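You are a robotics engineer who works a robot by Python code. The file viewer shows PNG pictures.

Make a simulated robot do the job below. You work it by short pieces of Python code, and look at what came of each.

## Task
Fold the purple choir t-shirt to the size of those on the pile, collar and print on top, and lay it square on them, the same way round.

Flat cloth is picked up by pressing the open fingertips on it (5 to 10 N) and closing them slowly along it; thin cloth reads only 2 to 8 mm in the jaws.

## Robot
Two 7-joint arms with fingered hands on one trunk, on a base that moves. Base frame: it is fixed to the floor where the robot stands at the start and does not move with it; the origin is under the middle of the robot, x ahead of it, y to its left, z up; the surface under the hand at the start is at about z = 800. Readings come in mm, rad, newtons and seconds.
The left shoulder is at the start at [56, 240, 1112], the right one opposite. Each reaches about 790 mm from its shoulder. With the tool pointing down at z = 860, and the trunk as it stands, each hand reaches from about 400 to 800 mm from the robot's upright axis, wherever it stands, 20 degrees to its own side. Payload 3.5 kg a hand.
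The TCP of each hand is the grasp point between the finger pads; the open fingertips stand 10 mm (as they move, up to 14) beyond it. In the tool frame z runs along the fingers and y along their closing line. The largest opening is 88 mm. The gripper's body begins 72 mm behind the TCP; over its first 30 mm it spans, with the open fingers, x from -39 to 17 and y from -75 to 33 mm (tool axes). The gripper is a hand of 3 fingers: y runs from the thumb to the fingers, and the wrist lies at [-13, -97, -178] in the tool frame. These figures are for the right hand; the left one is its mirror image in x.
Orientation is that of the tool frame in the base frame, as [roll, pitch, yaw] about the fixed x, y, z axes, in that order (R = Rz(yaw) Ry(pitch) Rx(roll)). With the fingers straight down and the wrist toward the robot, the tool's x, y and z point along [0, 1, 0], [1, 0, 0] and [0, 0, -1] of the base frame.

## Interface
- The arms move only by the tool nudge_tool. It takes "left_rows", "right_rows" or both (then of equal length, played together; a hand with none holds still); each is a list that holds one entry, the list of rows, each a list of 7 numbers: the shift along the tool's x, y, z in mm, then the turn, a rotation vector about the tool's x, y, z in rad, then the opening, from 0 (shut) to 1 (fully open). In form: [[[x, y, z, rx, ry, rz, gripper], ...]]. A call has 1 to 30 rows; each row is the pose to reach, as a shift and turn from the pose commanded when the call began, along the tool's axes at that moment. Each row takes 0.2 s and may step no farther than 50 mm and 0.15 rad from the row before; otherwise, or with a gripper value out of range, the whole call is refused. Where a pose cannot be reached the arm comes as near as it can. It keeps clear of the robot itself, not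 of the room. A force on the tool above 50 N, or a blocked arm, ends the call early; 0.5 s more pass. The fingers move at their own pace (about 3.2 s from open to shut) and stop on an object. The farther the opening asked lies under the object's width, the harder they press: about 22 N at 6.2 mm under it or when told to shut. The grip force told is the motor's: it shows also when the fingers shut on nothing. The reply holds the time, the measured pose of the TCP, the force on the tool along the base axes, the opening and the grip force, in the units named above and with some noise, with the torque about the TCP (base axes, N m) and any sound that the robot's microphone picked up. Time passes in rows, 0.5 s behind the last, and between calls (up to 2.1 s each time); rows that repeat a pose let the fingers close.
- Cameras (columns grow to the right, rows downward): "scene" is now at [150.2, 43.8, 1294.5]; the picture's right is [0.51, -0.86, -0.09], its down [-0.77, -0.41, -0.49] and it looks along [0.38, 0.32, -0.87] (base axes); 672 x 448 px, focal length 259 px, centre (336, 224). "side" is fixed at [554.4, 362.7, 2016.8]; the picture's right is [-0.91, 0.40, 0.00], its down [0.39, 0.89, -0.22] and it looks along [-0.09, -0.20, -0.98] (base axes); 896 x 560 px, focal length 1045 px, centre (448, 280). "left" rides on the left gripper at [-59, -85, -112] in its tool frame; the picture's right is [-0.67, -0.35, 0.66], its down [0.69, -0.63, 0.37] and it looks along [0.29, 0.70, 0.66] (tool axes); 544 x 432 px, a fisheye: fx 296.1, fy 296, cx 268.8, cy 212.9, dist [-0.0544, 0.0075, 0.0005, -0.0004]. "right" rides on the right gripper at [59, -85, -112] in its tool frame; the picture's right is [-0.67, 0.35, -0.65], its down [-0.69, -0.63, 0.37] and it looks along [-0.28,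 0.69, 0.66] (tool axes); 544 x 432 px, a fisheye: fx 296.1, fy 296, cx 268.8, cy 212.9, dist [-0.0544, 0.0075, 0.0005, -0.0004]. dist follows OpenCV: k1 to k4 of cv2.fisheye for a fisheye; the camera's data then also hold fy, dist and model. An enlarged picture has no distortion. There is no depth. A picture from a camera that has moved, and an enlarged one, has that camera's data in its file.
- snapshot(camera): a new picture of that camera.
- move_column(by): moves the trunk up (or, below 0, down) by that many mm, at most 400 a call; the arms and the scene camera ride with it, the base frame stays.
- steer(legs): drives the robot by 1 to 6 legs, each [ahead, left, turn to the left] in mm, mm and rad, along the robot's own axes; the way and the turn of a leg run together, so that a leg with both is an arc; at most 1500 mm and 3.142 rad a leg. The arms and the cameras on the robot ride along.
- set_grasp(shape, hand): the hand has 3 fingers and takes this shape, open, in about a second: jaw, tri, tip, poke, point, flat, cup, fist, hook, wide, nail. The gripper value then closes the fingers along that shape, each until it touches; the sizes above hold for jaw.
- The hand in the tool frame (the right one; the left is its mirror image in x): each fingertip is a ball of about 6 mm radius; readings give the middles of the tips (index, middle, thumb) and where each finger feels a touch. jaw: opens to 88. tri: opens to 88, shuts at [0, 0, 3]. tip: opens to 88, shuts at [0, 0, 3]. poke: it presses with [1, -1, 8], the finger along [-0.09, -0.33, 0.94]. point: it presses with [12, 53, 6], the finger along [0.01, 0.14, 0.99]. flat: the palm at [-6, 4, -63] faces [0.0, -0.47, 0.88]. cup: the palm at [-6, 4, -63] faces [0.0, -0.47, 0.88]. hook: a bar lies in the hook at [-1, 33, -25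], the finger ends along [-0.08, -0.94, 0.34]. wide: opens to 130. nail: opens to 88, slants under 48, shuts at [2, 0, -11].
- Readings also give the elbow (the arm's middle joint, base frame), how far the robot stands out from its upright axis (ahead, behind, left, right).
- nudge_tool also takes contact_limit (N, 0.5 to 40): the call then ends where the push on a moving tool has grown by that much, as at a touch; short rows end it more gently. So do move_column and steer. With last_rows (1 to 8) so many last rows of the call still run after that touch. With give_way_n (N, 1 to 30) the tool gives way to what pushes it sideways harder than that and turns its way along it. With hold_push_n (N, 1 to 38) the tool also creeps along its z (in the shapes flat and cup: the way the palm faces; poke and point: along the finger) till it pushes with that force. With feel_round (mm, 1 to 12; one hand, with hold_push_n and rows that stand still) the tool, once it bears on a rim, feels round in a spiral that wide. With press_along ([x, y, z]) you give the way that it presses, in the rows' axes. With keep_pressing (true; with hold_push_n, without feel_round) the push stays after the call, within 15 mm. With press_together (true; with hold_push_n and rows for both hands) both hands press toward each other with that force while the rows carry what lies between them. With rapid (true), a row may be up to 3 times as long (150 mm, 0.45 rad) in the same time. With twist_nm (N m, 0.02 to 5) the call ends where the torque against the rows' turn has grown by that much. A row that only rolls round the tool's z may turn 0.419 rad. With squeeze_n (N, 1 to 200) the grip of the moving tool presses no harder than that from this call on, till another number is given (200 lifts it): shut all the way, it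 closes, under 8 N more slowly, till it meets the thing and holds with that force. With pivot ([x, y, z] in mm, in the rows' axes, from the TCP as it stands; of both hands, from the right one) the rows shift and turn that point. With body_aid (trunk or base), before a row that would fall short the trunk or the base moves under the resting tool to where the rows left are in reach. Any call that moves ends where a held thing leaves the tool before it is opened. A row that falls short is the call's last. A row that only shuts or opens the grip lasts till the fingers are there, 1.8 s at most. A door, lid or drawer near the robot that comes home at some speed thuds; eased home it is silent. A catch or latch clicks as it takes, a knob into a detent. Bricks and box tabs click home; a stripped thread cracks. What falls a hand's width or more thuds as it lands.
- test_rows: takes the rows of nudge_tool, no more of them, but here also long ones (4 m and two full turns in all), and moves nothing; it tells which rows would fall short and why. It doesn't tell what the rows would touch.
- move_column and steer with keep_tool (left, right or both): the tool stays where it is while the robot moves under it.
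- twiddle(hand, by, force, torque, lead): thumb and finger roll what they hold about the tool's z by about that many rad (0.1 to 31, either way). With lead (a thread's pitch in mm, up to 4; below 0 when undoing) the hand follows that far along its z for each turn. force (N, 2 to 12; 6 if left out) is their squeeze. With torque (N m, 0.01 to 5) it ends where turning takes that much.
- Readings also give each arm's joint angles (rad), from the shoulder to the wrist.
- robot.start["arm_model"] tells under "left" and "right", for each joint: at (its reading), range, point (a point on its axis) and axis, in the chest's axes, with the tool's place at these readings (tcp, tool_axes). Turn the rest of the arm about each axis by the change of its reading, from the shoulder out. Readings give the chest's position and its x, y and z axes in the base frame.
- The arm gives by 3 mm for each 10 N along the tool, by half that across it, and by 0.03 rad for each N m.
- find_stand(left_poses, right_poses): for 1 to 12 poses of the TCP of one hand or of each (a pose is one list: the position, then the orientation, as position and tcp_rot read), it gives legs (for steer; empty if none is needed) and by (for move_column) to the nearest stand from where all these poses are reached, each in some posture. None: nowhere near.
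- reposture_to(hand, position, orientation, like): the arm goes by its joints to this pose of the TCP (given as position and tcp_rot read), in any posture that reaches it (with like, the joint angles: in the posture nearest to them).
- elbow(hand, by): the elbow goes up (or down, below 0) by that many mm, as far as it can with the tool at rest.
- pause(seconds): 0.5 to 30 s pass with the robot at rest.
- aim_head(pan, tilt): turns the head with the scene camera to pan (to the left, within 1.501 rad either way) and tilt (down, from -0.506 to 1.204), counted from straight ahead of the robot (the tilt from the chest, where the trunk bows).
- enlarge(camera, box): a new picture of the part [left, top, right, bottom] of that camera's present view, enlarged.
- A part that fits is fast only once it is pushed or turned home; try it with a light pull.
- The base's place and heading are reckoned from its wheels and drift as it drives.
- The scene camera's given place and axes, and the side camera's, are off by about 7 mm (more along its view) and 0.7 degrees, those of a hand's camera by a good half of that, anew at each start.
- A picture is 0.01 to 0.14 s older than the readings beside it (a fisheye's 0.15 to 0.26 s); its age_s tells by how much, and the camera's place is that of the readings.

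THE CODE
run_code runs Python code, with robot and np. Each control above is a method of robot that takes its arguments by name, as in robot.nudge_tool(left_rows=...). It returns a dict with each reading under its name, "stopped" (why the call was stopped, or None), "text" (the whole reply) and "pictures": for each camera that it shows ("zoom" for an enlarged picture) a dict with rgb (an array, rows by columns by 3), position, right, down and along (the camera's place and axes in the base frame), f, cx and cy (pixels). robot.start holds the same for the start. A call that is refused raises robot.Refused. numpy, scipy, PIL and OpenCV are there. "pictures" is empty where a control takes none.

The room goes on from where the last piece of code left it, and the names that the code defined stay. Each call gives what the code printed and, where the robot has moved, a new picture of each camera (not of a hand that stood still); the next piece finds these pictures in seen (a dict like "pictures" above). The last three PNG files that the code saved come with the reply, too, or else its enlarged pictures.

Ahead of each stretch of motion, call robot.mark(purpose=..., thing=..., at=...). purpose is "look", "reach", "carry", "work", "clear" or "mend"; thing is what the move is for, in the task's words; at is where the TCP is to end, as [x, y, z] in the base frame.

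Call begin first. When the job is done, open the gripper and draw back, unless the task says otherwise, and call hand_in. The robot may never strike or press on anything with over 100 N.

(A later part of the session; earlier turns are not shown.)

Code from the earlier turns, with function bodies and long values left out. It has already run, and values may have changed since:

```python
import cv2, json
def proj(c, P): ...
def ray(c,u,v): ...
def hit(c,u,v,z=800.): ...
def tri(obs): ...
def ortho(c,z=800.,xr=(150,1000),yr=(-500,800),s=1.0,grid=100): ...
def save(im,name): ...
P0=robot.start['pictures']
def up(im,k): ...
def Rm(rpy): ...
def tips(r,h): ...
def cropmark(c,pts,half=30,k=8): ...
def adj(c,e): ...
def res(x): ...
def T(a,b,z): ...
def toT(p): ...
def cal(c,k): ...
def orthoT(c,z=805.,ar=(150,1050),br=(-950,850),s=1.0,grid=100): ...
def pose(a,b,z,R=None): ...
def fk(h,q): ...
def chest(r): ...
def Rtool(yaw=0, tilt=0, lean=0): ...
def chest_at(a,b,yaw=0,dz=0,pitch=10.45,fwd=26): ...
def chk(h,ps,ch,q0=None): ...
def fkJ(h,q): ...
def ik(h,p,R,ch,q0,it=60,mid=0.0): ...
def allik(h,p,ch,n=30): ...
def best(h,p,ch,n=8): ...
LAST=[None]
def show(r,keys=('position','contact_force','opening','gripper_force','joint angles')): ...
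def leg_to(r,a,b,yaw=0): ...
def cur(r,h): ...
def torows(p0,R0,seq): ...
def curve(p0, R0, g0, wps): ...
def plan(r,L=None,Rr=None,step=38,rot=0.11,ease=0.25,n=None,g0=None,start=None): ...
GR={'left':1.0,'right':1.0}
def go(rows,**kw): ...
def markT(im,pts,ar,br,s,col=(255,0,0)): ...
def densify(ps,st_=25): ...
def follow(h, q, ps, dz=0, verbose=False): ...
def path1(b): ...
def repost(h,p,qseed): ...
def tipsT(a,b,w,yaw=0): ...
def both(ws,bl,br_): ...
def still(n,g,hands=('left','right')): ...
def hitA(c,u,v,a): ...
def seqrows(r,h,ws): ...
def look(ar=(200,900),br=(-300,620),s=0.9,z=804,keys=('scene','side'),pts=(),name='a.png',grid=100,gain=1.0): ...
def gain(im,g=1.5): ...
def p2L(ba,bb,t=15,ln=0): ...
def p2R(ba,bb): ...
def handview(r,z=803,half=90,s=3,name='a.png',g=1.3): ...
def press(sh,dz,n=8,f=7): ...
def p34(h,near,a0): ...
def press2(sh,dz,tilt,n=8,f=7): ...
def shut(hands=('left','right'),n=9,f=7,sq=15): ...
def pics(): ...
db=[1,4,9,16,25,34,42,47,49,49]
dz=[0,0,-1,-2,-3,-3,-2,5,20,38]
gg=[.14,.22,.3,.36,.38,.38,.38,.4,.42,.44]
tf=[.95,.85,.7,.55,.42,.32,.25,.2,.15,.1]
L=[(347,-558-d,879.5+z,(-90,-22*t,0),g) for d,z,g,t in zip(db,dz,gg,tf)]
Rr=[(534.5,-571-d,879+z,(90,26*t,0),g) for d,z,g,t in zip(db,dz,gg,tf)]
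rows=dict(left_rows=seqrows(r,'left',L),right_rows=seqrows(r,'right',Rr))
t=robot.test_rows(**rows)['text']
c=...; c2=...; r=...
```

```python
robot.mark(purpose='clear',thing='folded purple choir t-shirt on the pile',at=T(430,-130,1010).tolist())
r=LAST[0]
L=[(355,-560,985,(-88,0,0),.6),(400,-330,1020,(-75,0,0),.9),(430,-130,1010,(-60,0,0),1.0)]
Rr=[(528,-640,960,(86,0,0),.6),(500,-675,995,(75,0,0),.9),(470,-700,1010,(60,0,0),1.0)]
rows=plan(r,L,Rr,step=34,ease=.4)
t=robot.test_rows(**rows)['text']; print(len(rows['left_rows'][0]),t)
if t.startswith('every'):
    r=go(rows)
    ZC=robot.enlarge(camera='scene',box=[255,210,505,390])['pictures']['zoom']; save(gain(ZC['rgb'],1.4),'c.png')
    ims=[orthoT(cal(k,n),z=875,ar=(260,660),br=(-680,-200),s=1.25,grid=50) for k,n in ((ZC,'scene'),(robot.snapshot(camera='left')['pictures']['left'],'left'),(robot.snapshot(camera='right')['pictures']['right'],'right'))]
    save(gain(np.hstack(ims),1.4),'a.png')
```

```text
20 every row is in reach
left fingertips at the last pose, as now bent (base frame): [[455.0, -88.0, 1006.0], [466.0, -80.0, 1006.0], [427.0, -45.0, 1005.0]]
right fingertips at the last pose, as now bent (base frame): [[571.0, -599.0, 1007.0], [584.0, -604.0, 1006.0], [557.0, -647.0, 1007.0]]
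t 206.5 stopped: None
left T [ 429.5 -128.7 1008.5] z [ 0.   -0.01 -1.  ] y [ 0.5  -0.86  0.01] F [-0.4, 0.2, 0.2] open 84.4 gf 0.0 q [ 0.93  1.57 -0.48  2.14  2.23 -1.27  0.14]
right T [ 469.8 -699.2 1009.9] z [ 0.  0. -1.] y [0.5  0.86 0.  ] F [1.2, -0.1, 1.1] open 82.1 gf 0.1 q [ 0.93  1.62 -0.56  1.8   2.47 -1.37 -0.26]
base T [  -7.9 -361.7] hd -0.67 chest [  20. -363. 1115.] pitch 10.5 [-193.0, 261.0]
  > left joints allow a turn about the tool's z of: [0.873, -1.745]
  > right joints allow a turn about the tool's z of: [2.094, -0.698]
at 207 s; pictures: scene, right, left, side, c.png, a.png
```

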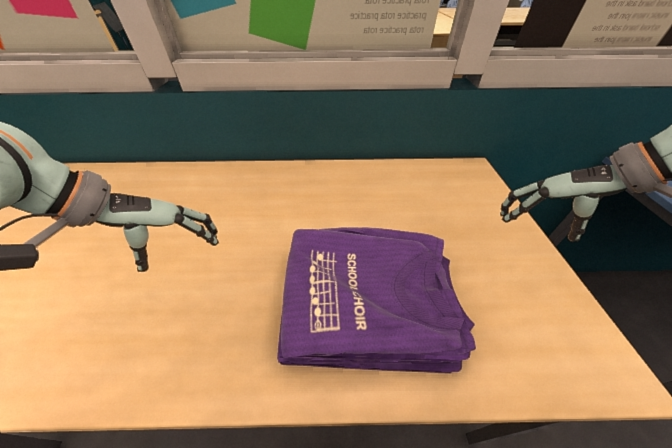

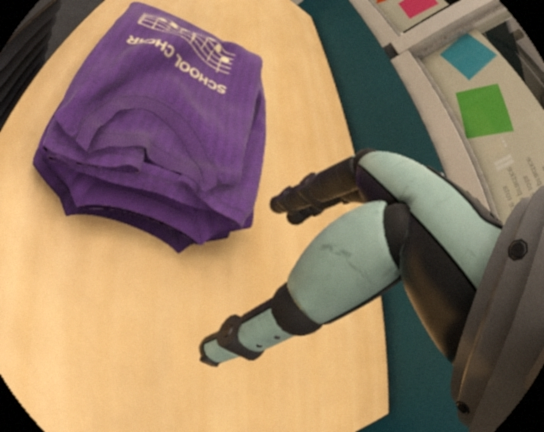

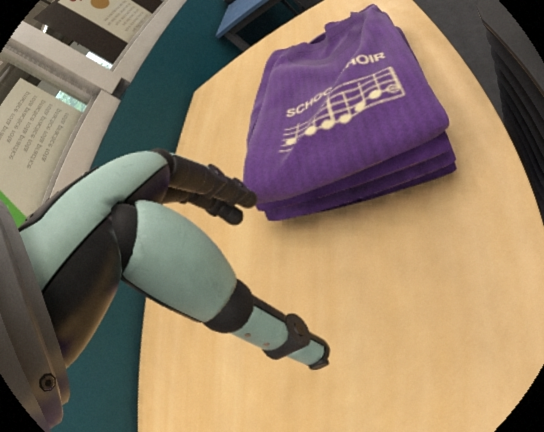

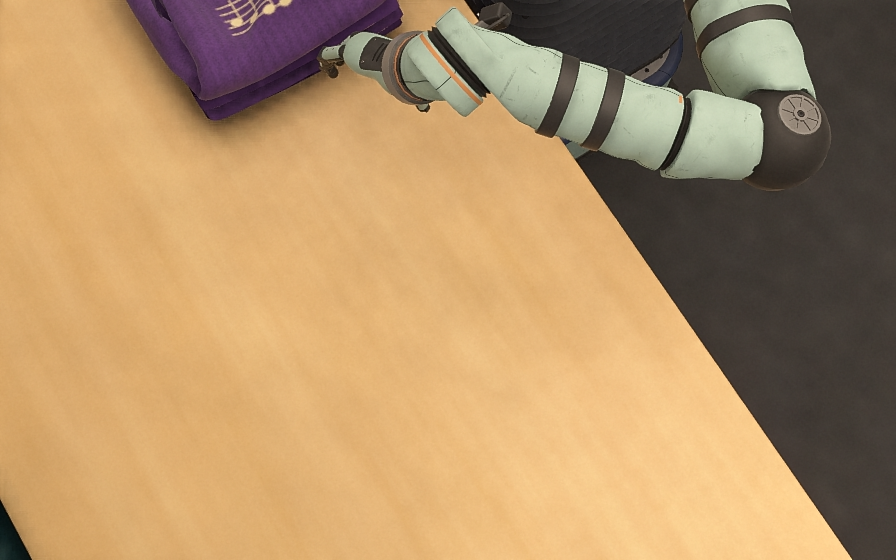

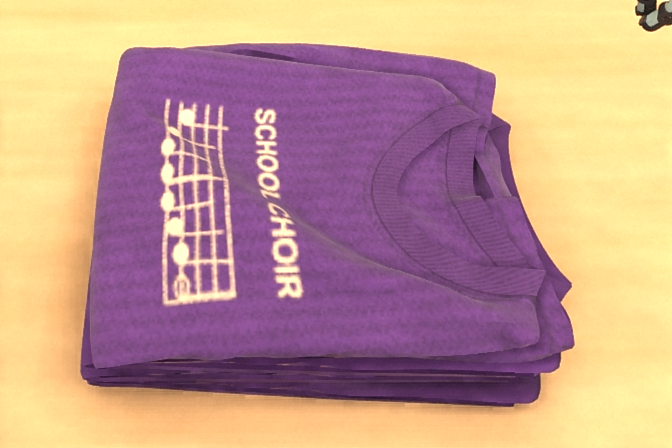

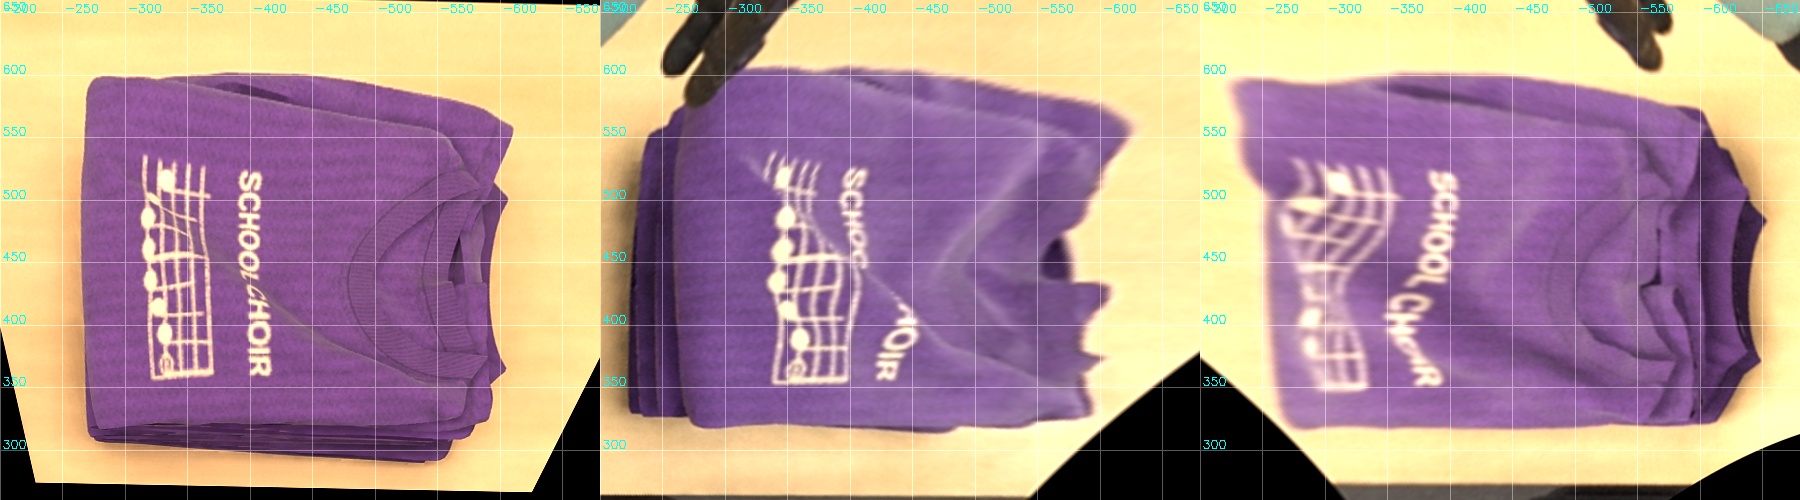

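```python
ZL=robot.enlarge(camera='left',box=[235,0,465,230])['pictures']['zoom']
ZR=robot.enlarge(camera='right',box=[25,0,285,260])['pictures']['zoom']
ZS=robot.enlarge(camera='side',box=[110,0,410,130])['pictures']['zoom']
save(gain(up(ZL['rgb'],1.6),1.4),'a.png'); save(gain(up(ZR['rgb'],1.6),1.4),'b.png'); save(gain(up(ZC['rgb'],1.6),1.4),'c.png')
```

```text
at 207 s; pictures: a.png, b.png, c.png
```

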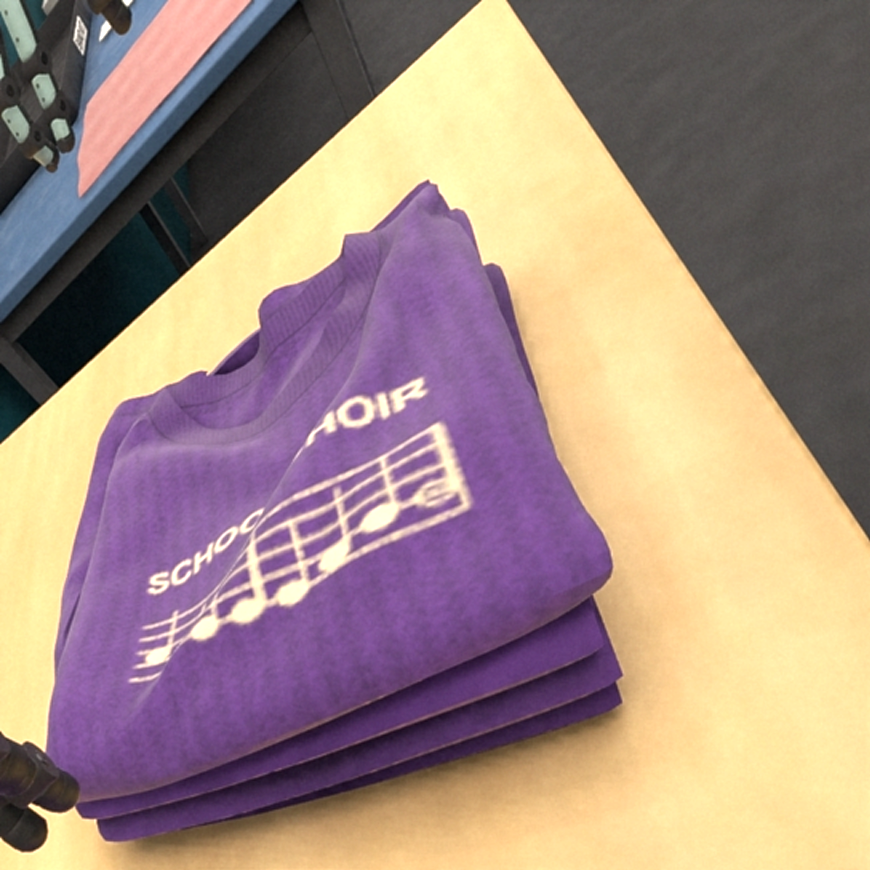

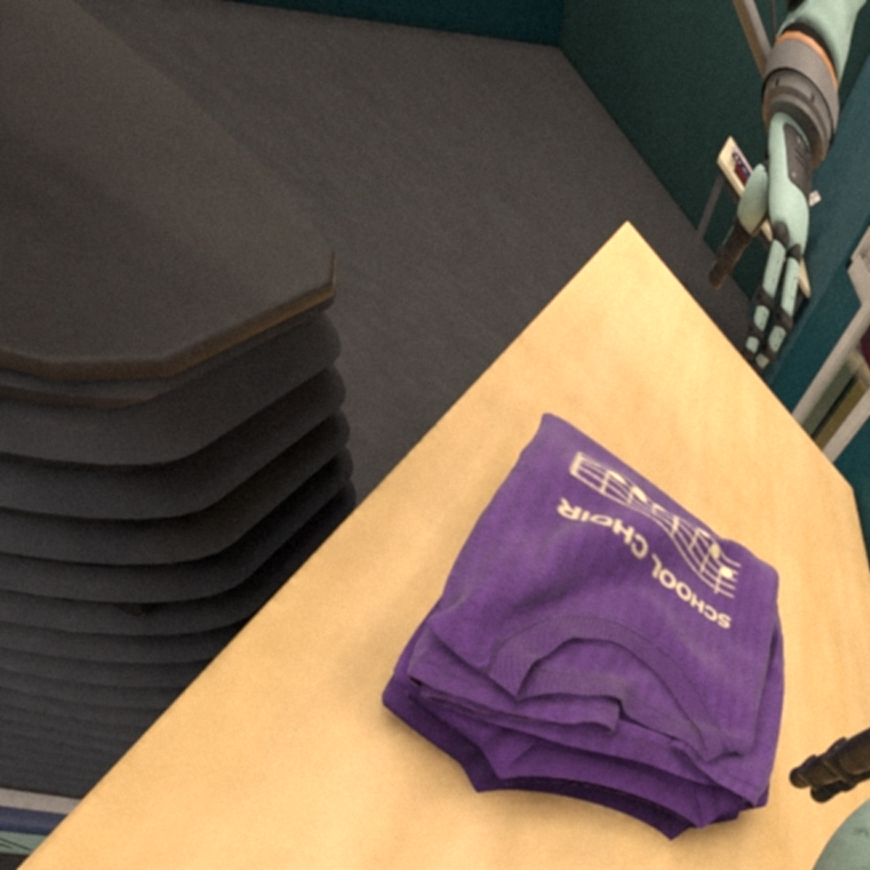

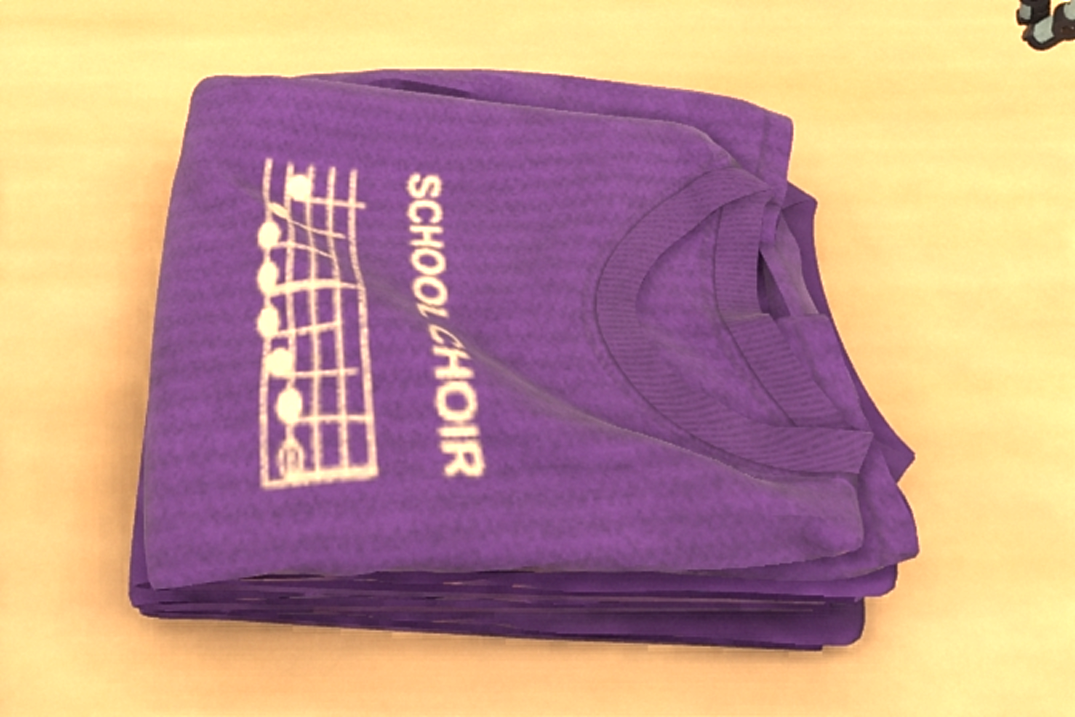

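```python
l,rr,sc=cal(ZL,'left'),cal(ZR,'right'),cal(ZC,'scene')
def tri16(o): return tri([(c,(u+.5)/1.6-.5,(v+.5)/1.6-.5) for c,u,v in o])
for nm,o in dict(
  S=[(l,157,584),(rr,724,620),(sc,424,184)], R=[(l,410,394),(rr,566,509),(sc,462,463)], O2=[(l,358,410),(rr,600,521),(sc,457,412)],
  H2=[(l,322,426),(rr,621,530),(sc,452,376)],
  staff_top_near=[(l,444,423),(rr,571,472),(sc,377,475)], staff_bot_near=[(l,469,505),(rr,579,452),(sc,263,488)],
  note_far=[(l,155,657),(rr,727,573),(sc,299,187)], staff_mid_top=[(l,252,535),(rr,671,538),(sc,358,285)],
  neck_near=[(l,345,235),(rr,519,697),(sc,872,433)], neck_far=[(l,205,372),(rr,706,762),(sc,775,192)],
  fold_near=[(l,610,572),(rr,546,413),(sc,152,588)], fold_far=[(l,70,790),(rr,777,571),(sc,200,80)],
  hem_far=[(l,122,402),(rr,762,802),(sc,792,120)], hem_near=[(l,432,181),(rr,408,672),(sc,917,553)],
  collar_front=[(l,250,425),(rr,600,618),(sc,596,300)]).items():
    P,e=tri16(o); print(nm,np.round(toT(P)),np.round(e,0).tolist())
a=cv2.resize(P0['side']['rgb'][0:140,130:420],None,fx=3,fy=3); b=cv2.resize(robot.snapshot(camera='side')['pictures']['side']['rgb'][0:140,130:420],None,fx=3,fy=3)
save(gain(np.vstack([a,b]),1.4),'a.png')
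```

```text
S [ 515. -399.  878.] [[1.0, -1.0], [0.0, 0.0], [-1.0, -0.0]]
R [ 360. -406.  890.] [[2.0, -1.0], [1.0, 1.0], [-0.0, -1.0]]
O2 [ 381. -405.  897.] [[2.0, -0.0], [-1.0, -0.0], [-0.0, -4.0]]
H2 [ 397. -404.  901.] [[3.0, -0.0], [-1.0, -0.0], [-0.0, -5.0]]
staff_top_near [ 352. -369.  896.] [[-2.0, -1.0], [-1.0, 0.0], [-2.0, -0.0]]
staff_bot_near [ 352. -323.  890.] [[1.0, -1.0], [-0.0, 0.0], [-0.0, -1.0]]
note_far [ 509. -333.  886.] [[1.0, -1.0], [-0.0, 0.0], [-1.0, -2.0]]
staff_mid_top [ 440. -363.  899.] [[1.0, -0.0], [1.0, 0.0], [-0.0, 0.0]]
neck_near [ 373. -586.  882.] [[-0.0, 0.0], [-2.0, -0.0], [-1.0, -1.0]]
neck_far [ 495. -583.  879.] [[-16.0, 4.0], [-8.0, -2.0], [2.0, 9.0]]
fold_near [ 318. -277.  875.] [[1.0, -3.0], [-0.0, 1.0], [-2.0, -1.0]]
fold_far [ 575. -273.  892.] [[-9.0, -4.0], [-2.0, 2.0], [-4.0, 4.0]]
hem_far [ 552. -607.  884.] [[-4.0, 1.0], [-5.0, -0.0], [1.0, -2.0]]
hem_near [ 325. -589.  874.] [[-0.0, -1.0], [-0.0, 0.0], [-1.0, 0.0]]
collar_front [ 429. -477.  881.] [[16.0, -11.0], [22.0, 5.0], [2.0, 14.0]]
at 207 s; pictures: a.png
```

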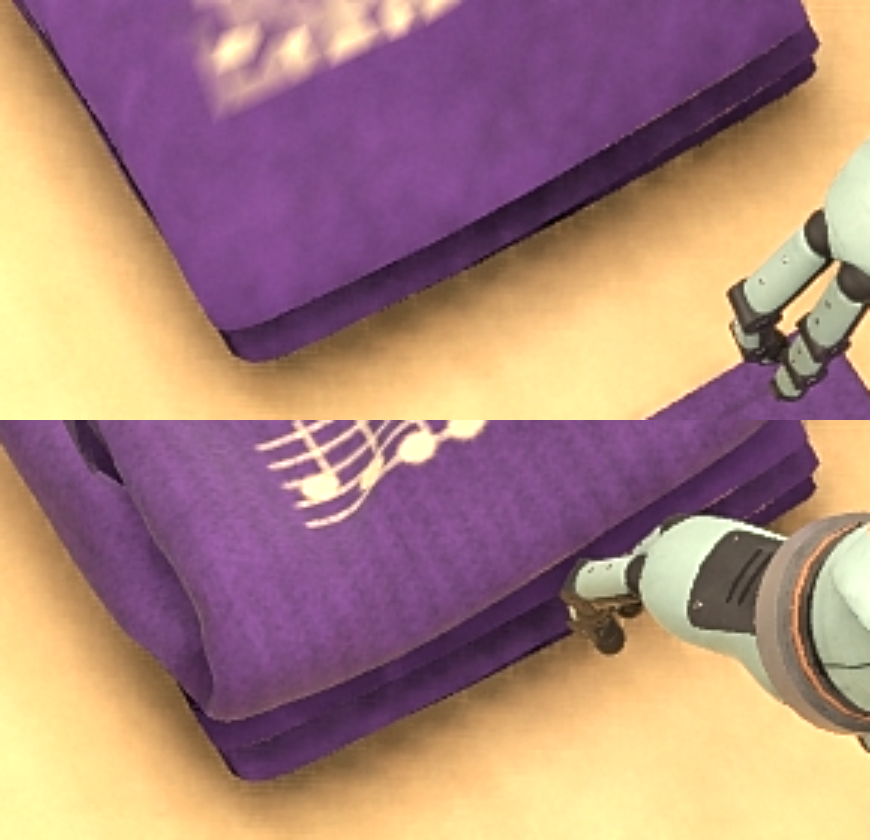

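```python
import inspect
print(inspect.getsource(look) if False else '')
r=robot.snapshot(camera="side")
p=r['pictures']['side']
from PIL import Image
Image.fromarray(p['rgb']).save('side_now.png')
r2=robot.snapshot(camera="scene")
Image.fromarray(r2['pictures']['scene']['rgb']).save('scene_now.png')
print(r2['text'][:1500])
```

```text
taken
at 207 s; pictures: side_now.png, scene_now.png
```

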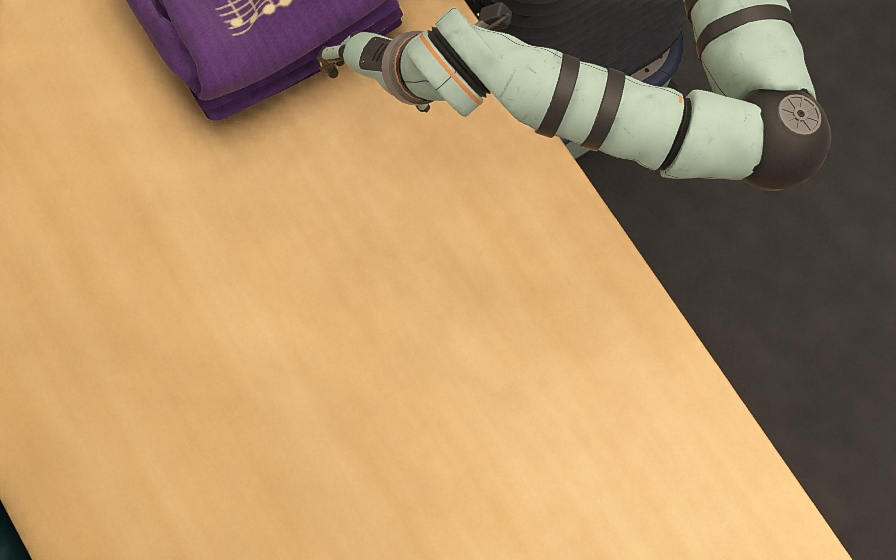

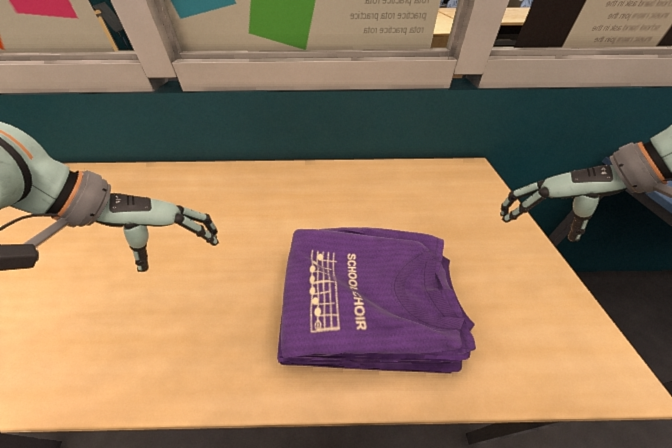

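```python
z=robot.enlarge(camera="scene",box=[255,205,495,390])
Image.fromarray(z['pictures']['zoom']['rgb']).save('z1.png')
z=robot.enlarge(camera="side",box=[100,0,420,140])
Image.fromarray(z['pictures']['zoom']['rgb']).save('z2.png')
l=robot.snapshot(camera="left")['pictures']['left']['rgb']
rr=robot.snapshot(camera="right")['pictures']['right']['rgb']
Image.fromarray(np.hstack([l,rr])).save('z3.png')
```

```text
at 207 s; pictures: z1.png, z2.png, z3.png
```

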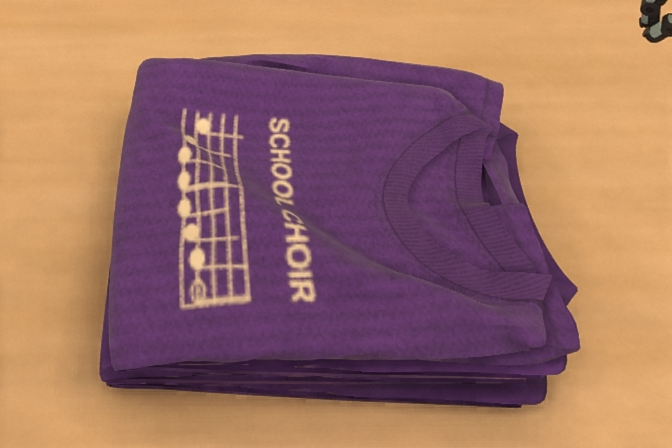

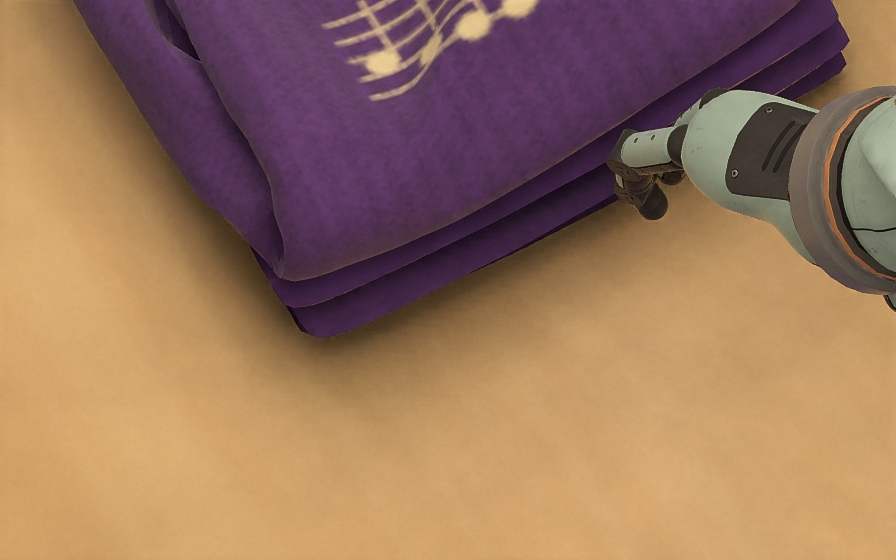

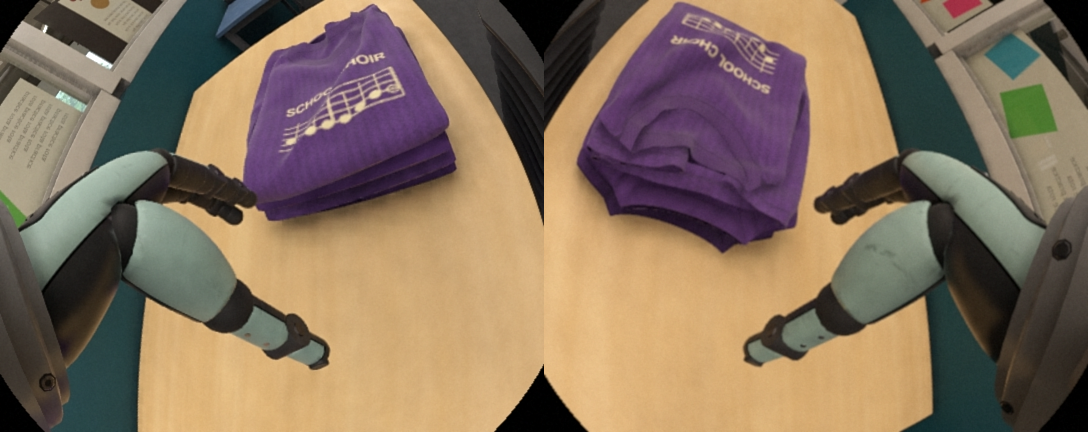

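```python
import inspect
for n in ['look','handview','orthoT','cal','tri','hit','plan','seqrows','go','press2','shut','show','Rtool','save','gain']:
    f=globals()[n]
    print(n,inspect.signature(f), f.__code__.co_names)
print(GR)
print({k:v for k,v in LAST[0].items() if k not in('pictures','text')})
try:
    look((280,640),(-660,-220),2.0,882,True,1.3)
except Exception as e:
    print('err',repr(e))
```

```text
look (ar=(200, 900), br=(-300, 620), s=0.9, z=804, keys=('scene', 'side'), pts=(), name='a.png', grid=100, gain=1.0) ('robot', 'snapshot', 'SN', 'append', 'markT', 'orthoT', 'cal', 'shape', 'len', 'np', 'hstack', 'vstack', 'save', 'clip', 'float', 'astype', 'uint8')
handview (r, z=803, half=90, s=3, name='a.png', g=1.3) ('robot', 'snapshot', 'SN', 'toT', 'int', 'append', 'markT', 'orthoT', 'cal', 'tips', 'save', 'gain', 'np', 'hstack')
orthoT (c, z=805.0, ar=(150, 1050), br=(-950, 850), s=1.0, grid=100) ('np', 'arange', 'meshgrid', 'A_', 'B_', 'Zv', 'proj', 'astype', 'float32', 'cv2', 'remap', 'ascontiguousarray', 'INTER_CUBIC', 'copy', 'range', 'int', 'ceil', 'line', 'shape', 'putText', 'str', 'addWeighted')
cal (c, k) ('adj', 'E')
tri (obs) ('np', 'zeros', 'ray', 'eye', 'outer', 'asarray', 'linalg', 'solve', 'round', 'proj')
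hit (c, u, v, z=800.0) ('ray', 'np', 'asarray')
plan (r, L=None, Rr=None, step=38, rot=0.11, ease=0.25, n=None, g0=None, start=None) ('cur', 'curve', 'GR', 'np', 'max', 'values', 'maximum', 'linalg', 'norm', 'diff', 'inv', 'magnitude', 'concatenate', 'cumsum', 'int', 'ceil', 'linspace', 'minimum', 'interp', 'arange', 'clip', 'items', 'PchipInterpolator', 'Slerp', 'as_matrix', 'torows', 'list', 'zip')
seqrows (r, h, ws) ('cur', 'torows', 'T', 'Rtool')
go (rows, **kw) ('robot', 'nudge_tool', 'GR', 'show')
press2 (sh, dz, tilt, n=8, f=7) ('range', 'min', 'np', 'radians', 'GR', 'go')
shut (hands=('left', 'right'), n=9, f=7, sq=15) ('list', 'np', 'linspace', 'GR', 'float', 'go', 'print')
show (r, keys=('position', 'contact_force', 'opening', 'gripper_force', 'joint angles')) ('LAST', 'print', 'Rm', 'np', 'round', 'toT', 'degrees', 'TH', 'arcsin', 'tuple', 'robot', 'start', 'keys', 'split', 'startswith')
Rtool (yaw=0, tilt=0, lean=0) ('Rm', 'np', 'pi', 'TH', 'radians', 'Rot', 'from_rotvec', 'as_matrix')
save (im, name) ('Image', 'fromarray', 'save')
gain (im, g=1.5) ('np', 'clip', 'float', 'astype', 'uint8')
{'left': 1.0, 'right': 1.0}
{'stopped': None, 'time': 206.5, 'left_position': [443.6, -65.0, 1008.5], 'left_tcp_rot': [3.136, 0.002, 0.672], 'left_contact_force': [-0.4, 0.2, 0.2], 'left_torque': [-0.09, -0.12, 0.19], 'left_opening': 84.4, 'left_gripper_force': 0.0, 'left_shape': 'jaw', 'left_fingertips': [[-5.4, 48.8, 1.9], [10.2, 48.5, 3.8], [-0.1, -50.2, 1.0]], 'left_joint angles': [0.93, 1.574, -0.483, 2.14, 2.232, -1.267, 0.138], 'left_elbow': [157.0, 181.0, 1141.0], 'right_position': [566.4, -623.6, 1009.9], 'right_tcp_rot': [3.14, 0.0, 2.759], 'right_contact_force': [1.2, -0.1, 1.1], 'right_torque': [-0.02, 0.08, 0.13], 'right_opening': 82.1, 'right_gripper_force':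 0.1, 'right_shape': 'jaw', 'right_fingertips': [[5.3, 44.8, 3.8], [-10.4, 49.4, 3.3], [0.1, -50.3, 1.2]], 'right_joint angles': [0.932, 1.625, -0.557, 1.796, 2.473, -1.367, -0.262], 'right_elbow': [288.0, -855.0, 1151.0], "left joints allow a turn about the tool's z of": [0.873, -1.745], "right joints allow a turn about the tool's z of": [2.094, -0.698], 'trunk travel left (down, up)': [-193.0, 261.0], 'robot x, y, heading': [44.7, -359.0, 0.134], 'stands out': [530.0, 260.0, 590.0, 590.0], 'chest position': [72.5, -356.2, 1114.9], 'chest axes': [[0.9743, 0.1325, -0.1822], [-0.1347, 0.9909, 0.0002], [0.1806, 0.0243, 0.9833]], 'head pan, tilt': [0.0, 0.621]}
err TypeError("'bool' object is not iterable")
at 207 s; pictures: none, as the robot has not moved
```

```python
S={k:robot.snapshot(camera=k)['pictures'][k] for k in ('scene','left','right')}
Z=robot.enlarge(camera="scene",box=[255,205,495,390])['pictures']['zoom']
ims=[]
for k,c in (('scene',Z),('right',S['right']),('left',S['left'])):
    try:
        im=orthoT(cal(c,k),z=882,ar=(280,640),br=(-660,-220),s=2.0,grid=50)
        save(gain(im,1.5),'o_%s.png'%k)
        print(k,im.shape)
    except Exception as e: print(k,repr(e))
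```

```text
scene (720, 880, 3)
right (720, 880, 3)
left (720, 880, 3)
at 207 s; pictures: o_scene.png, o_right.png, o_left.png
```

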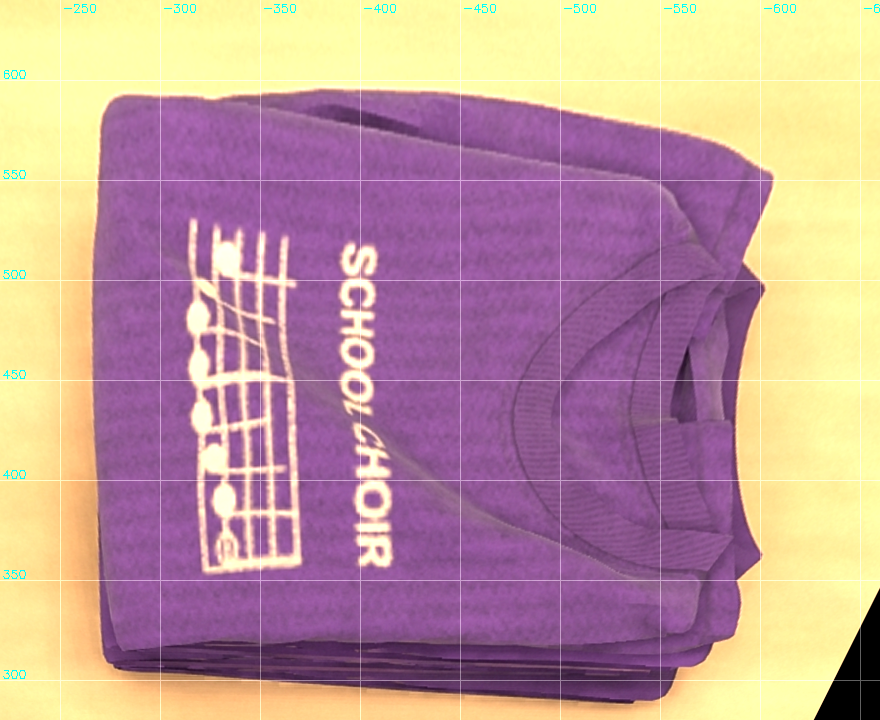

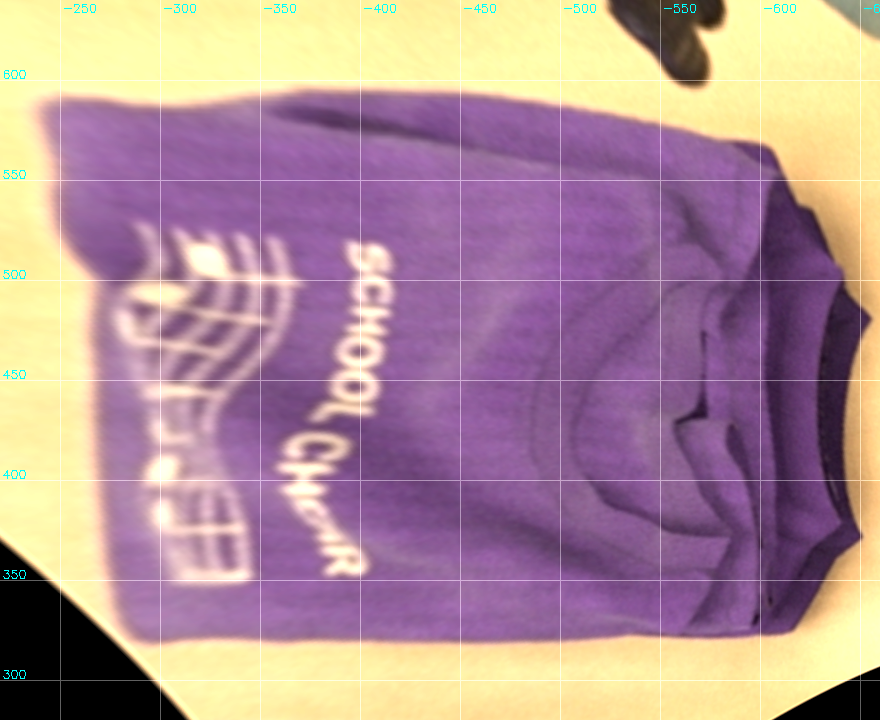

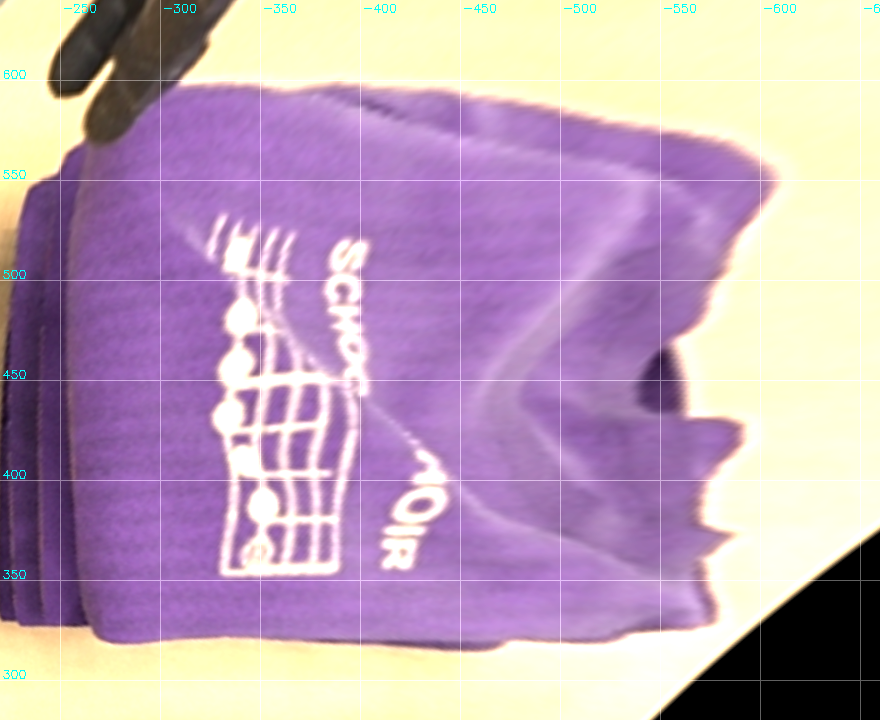

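Request:
hand_in()

```text
Handed in.
```

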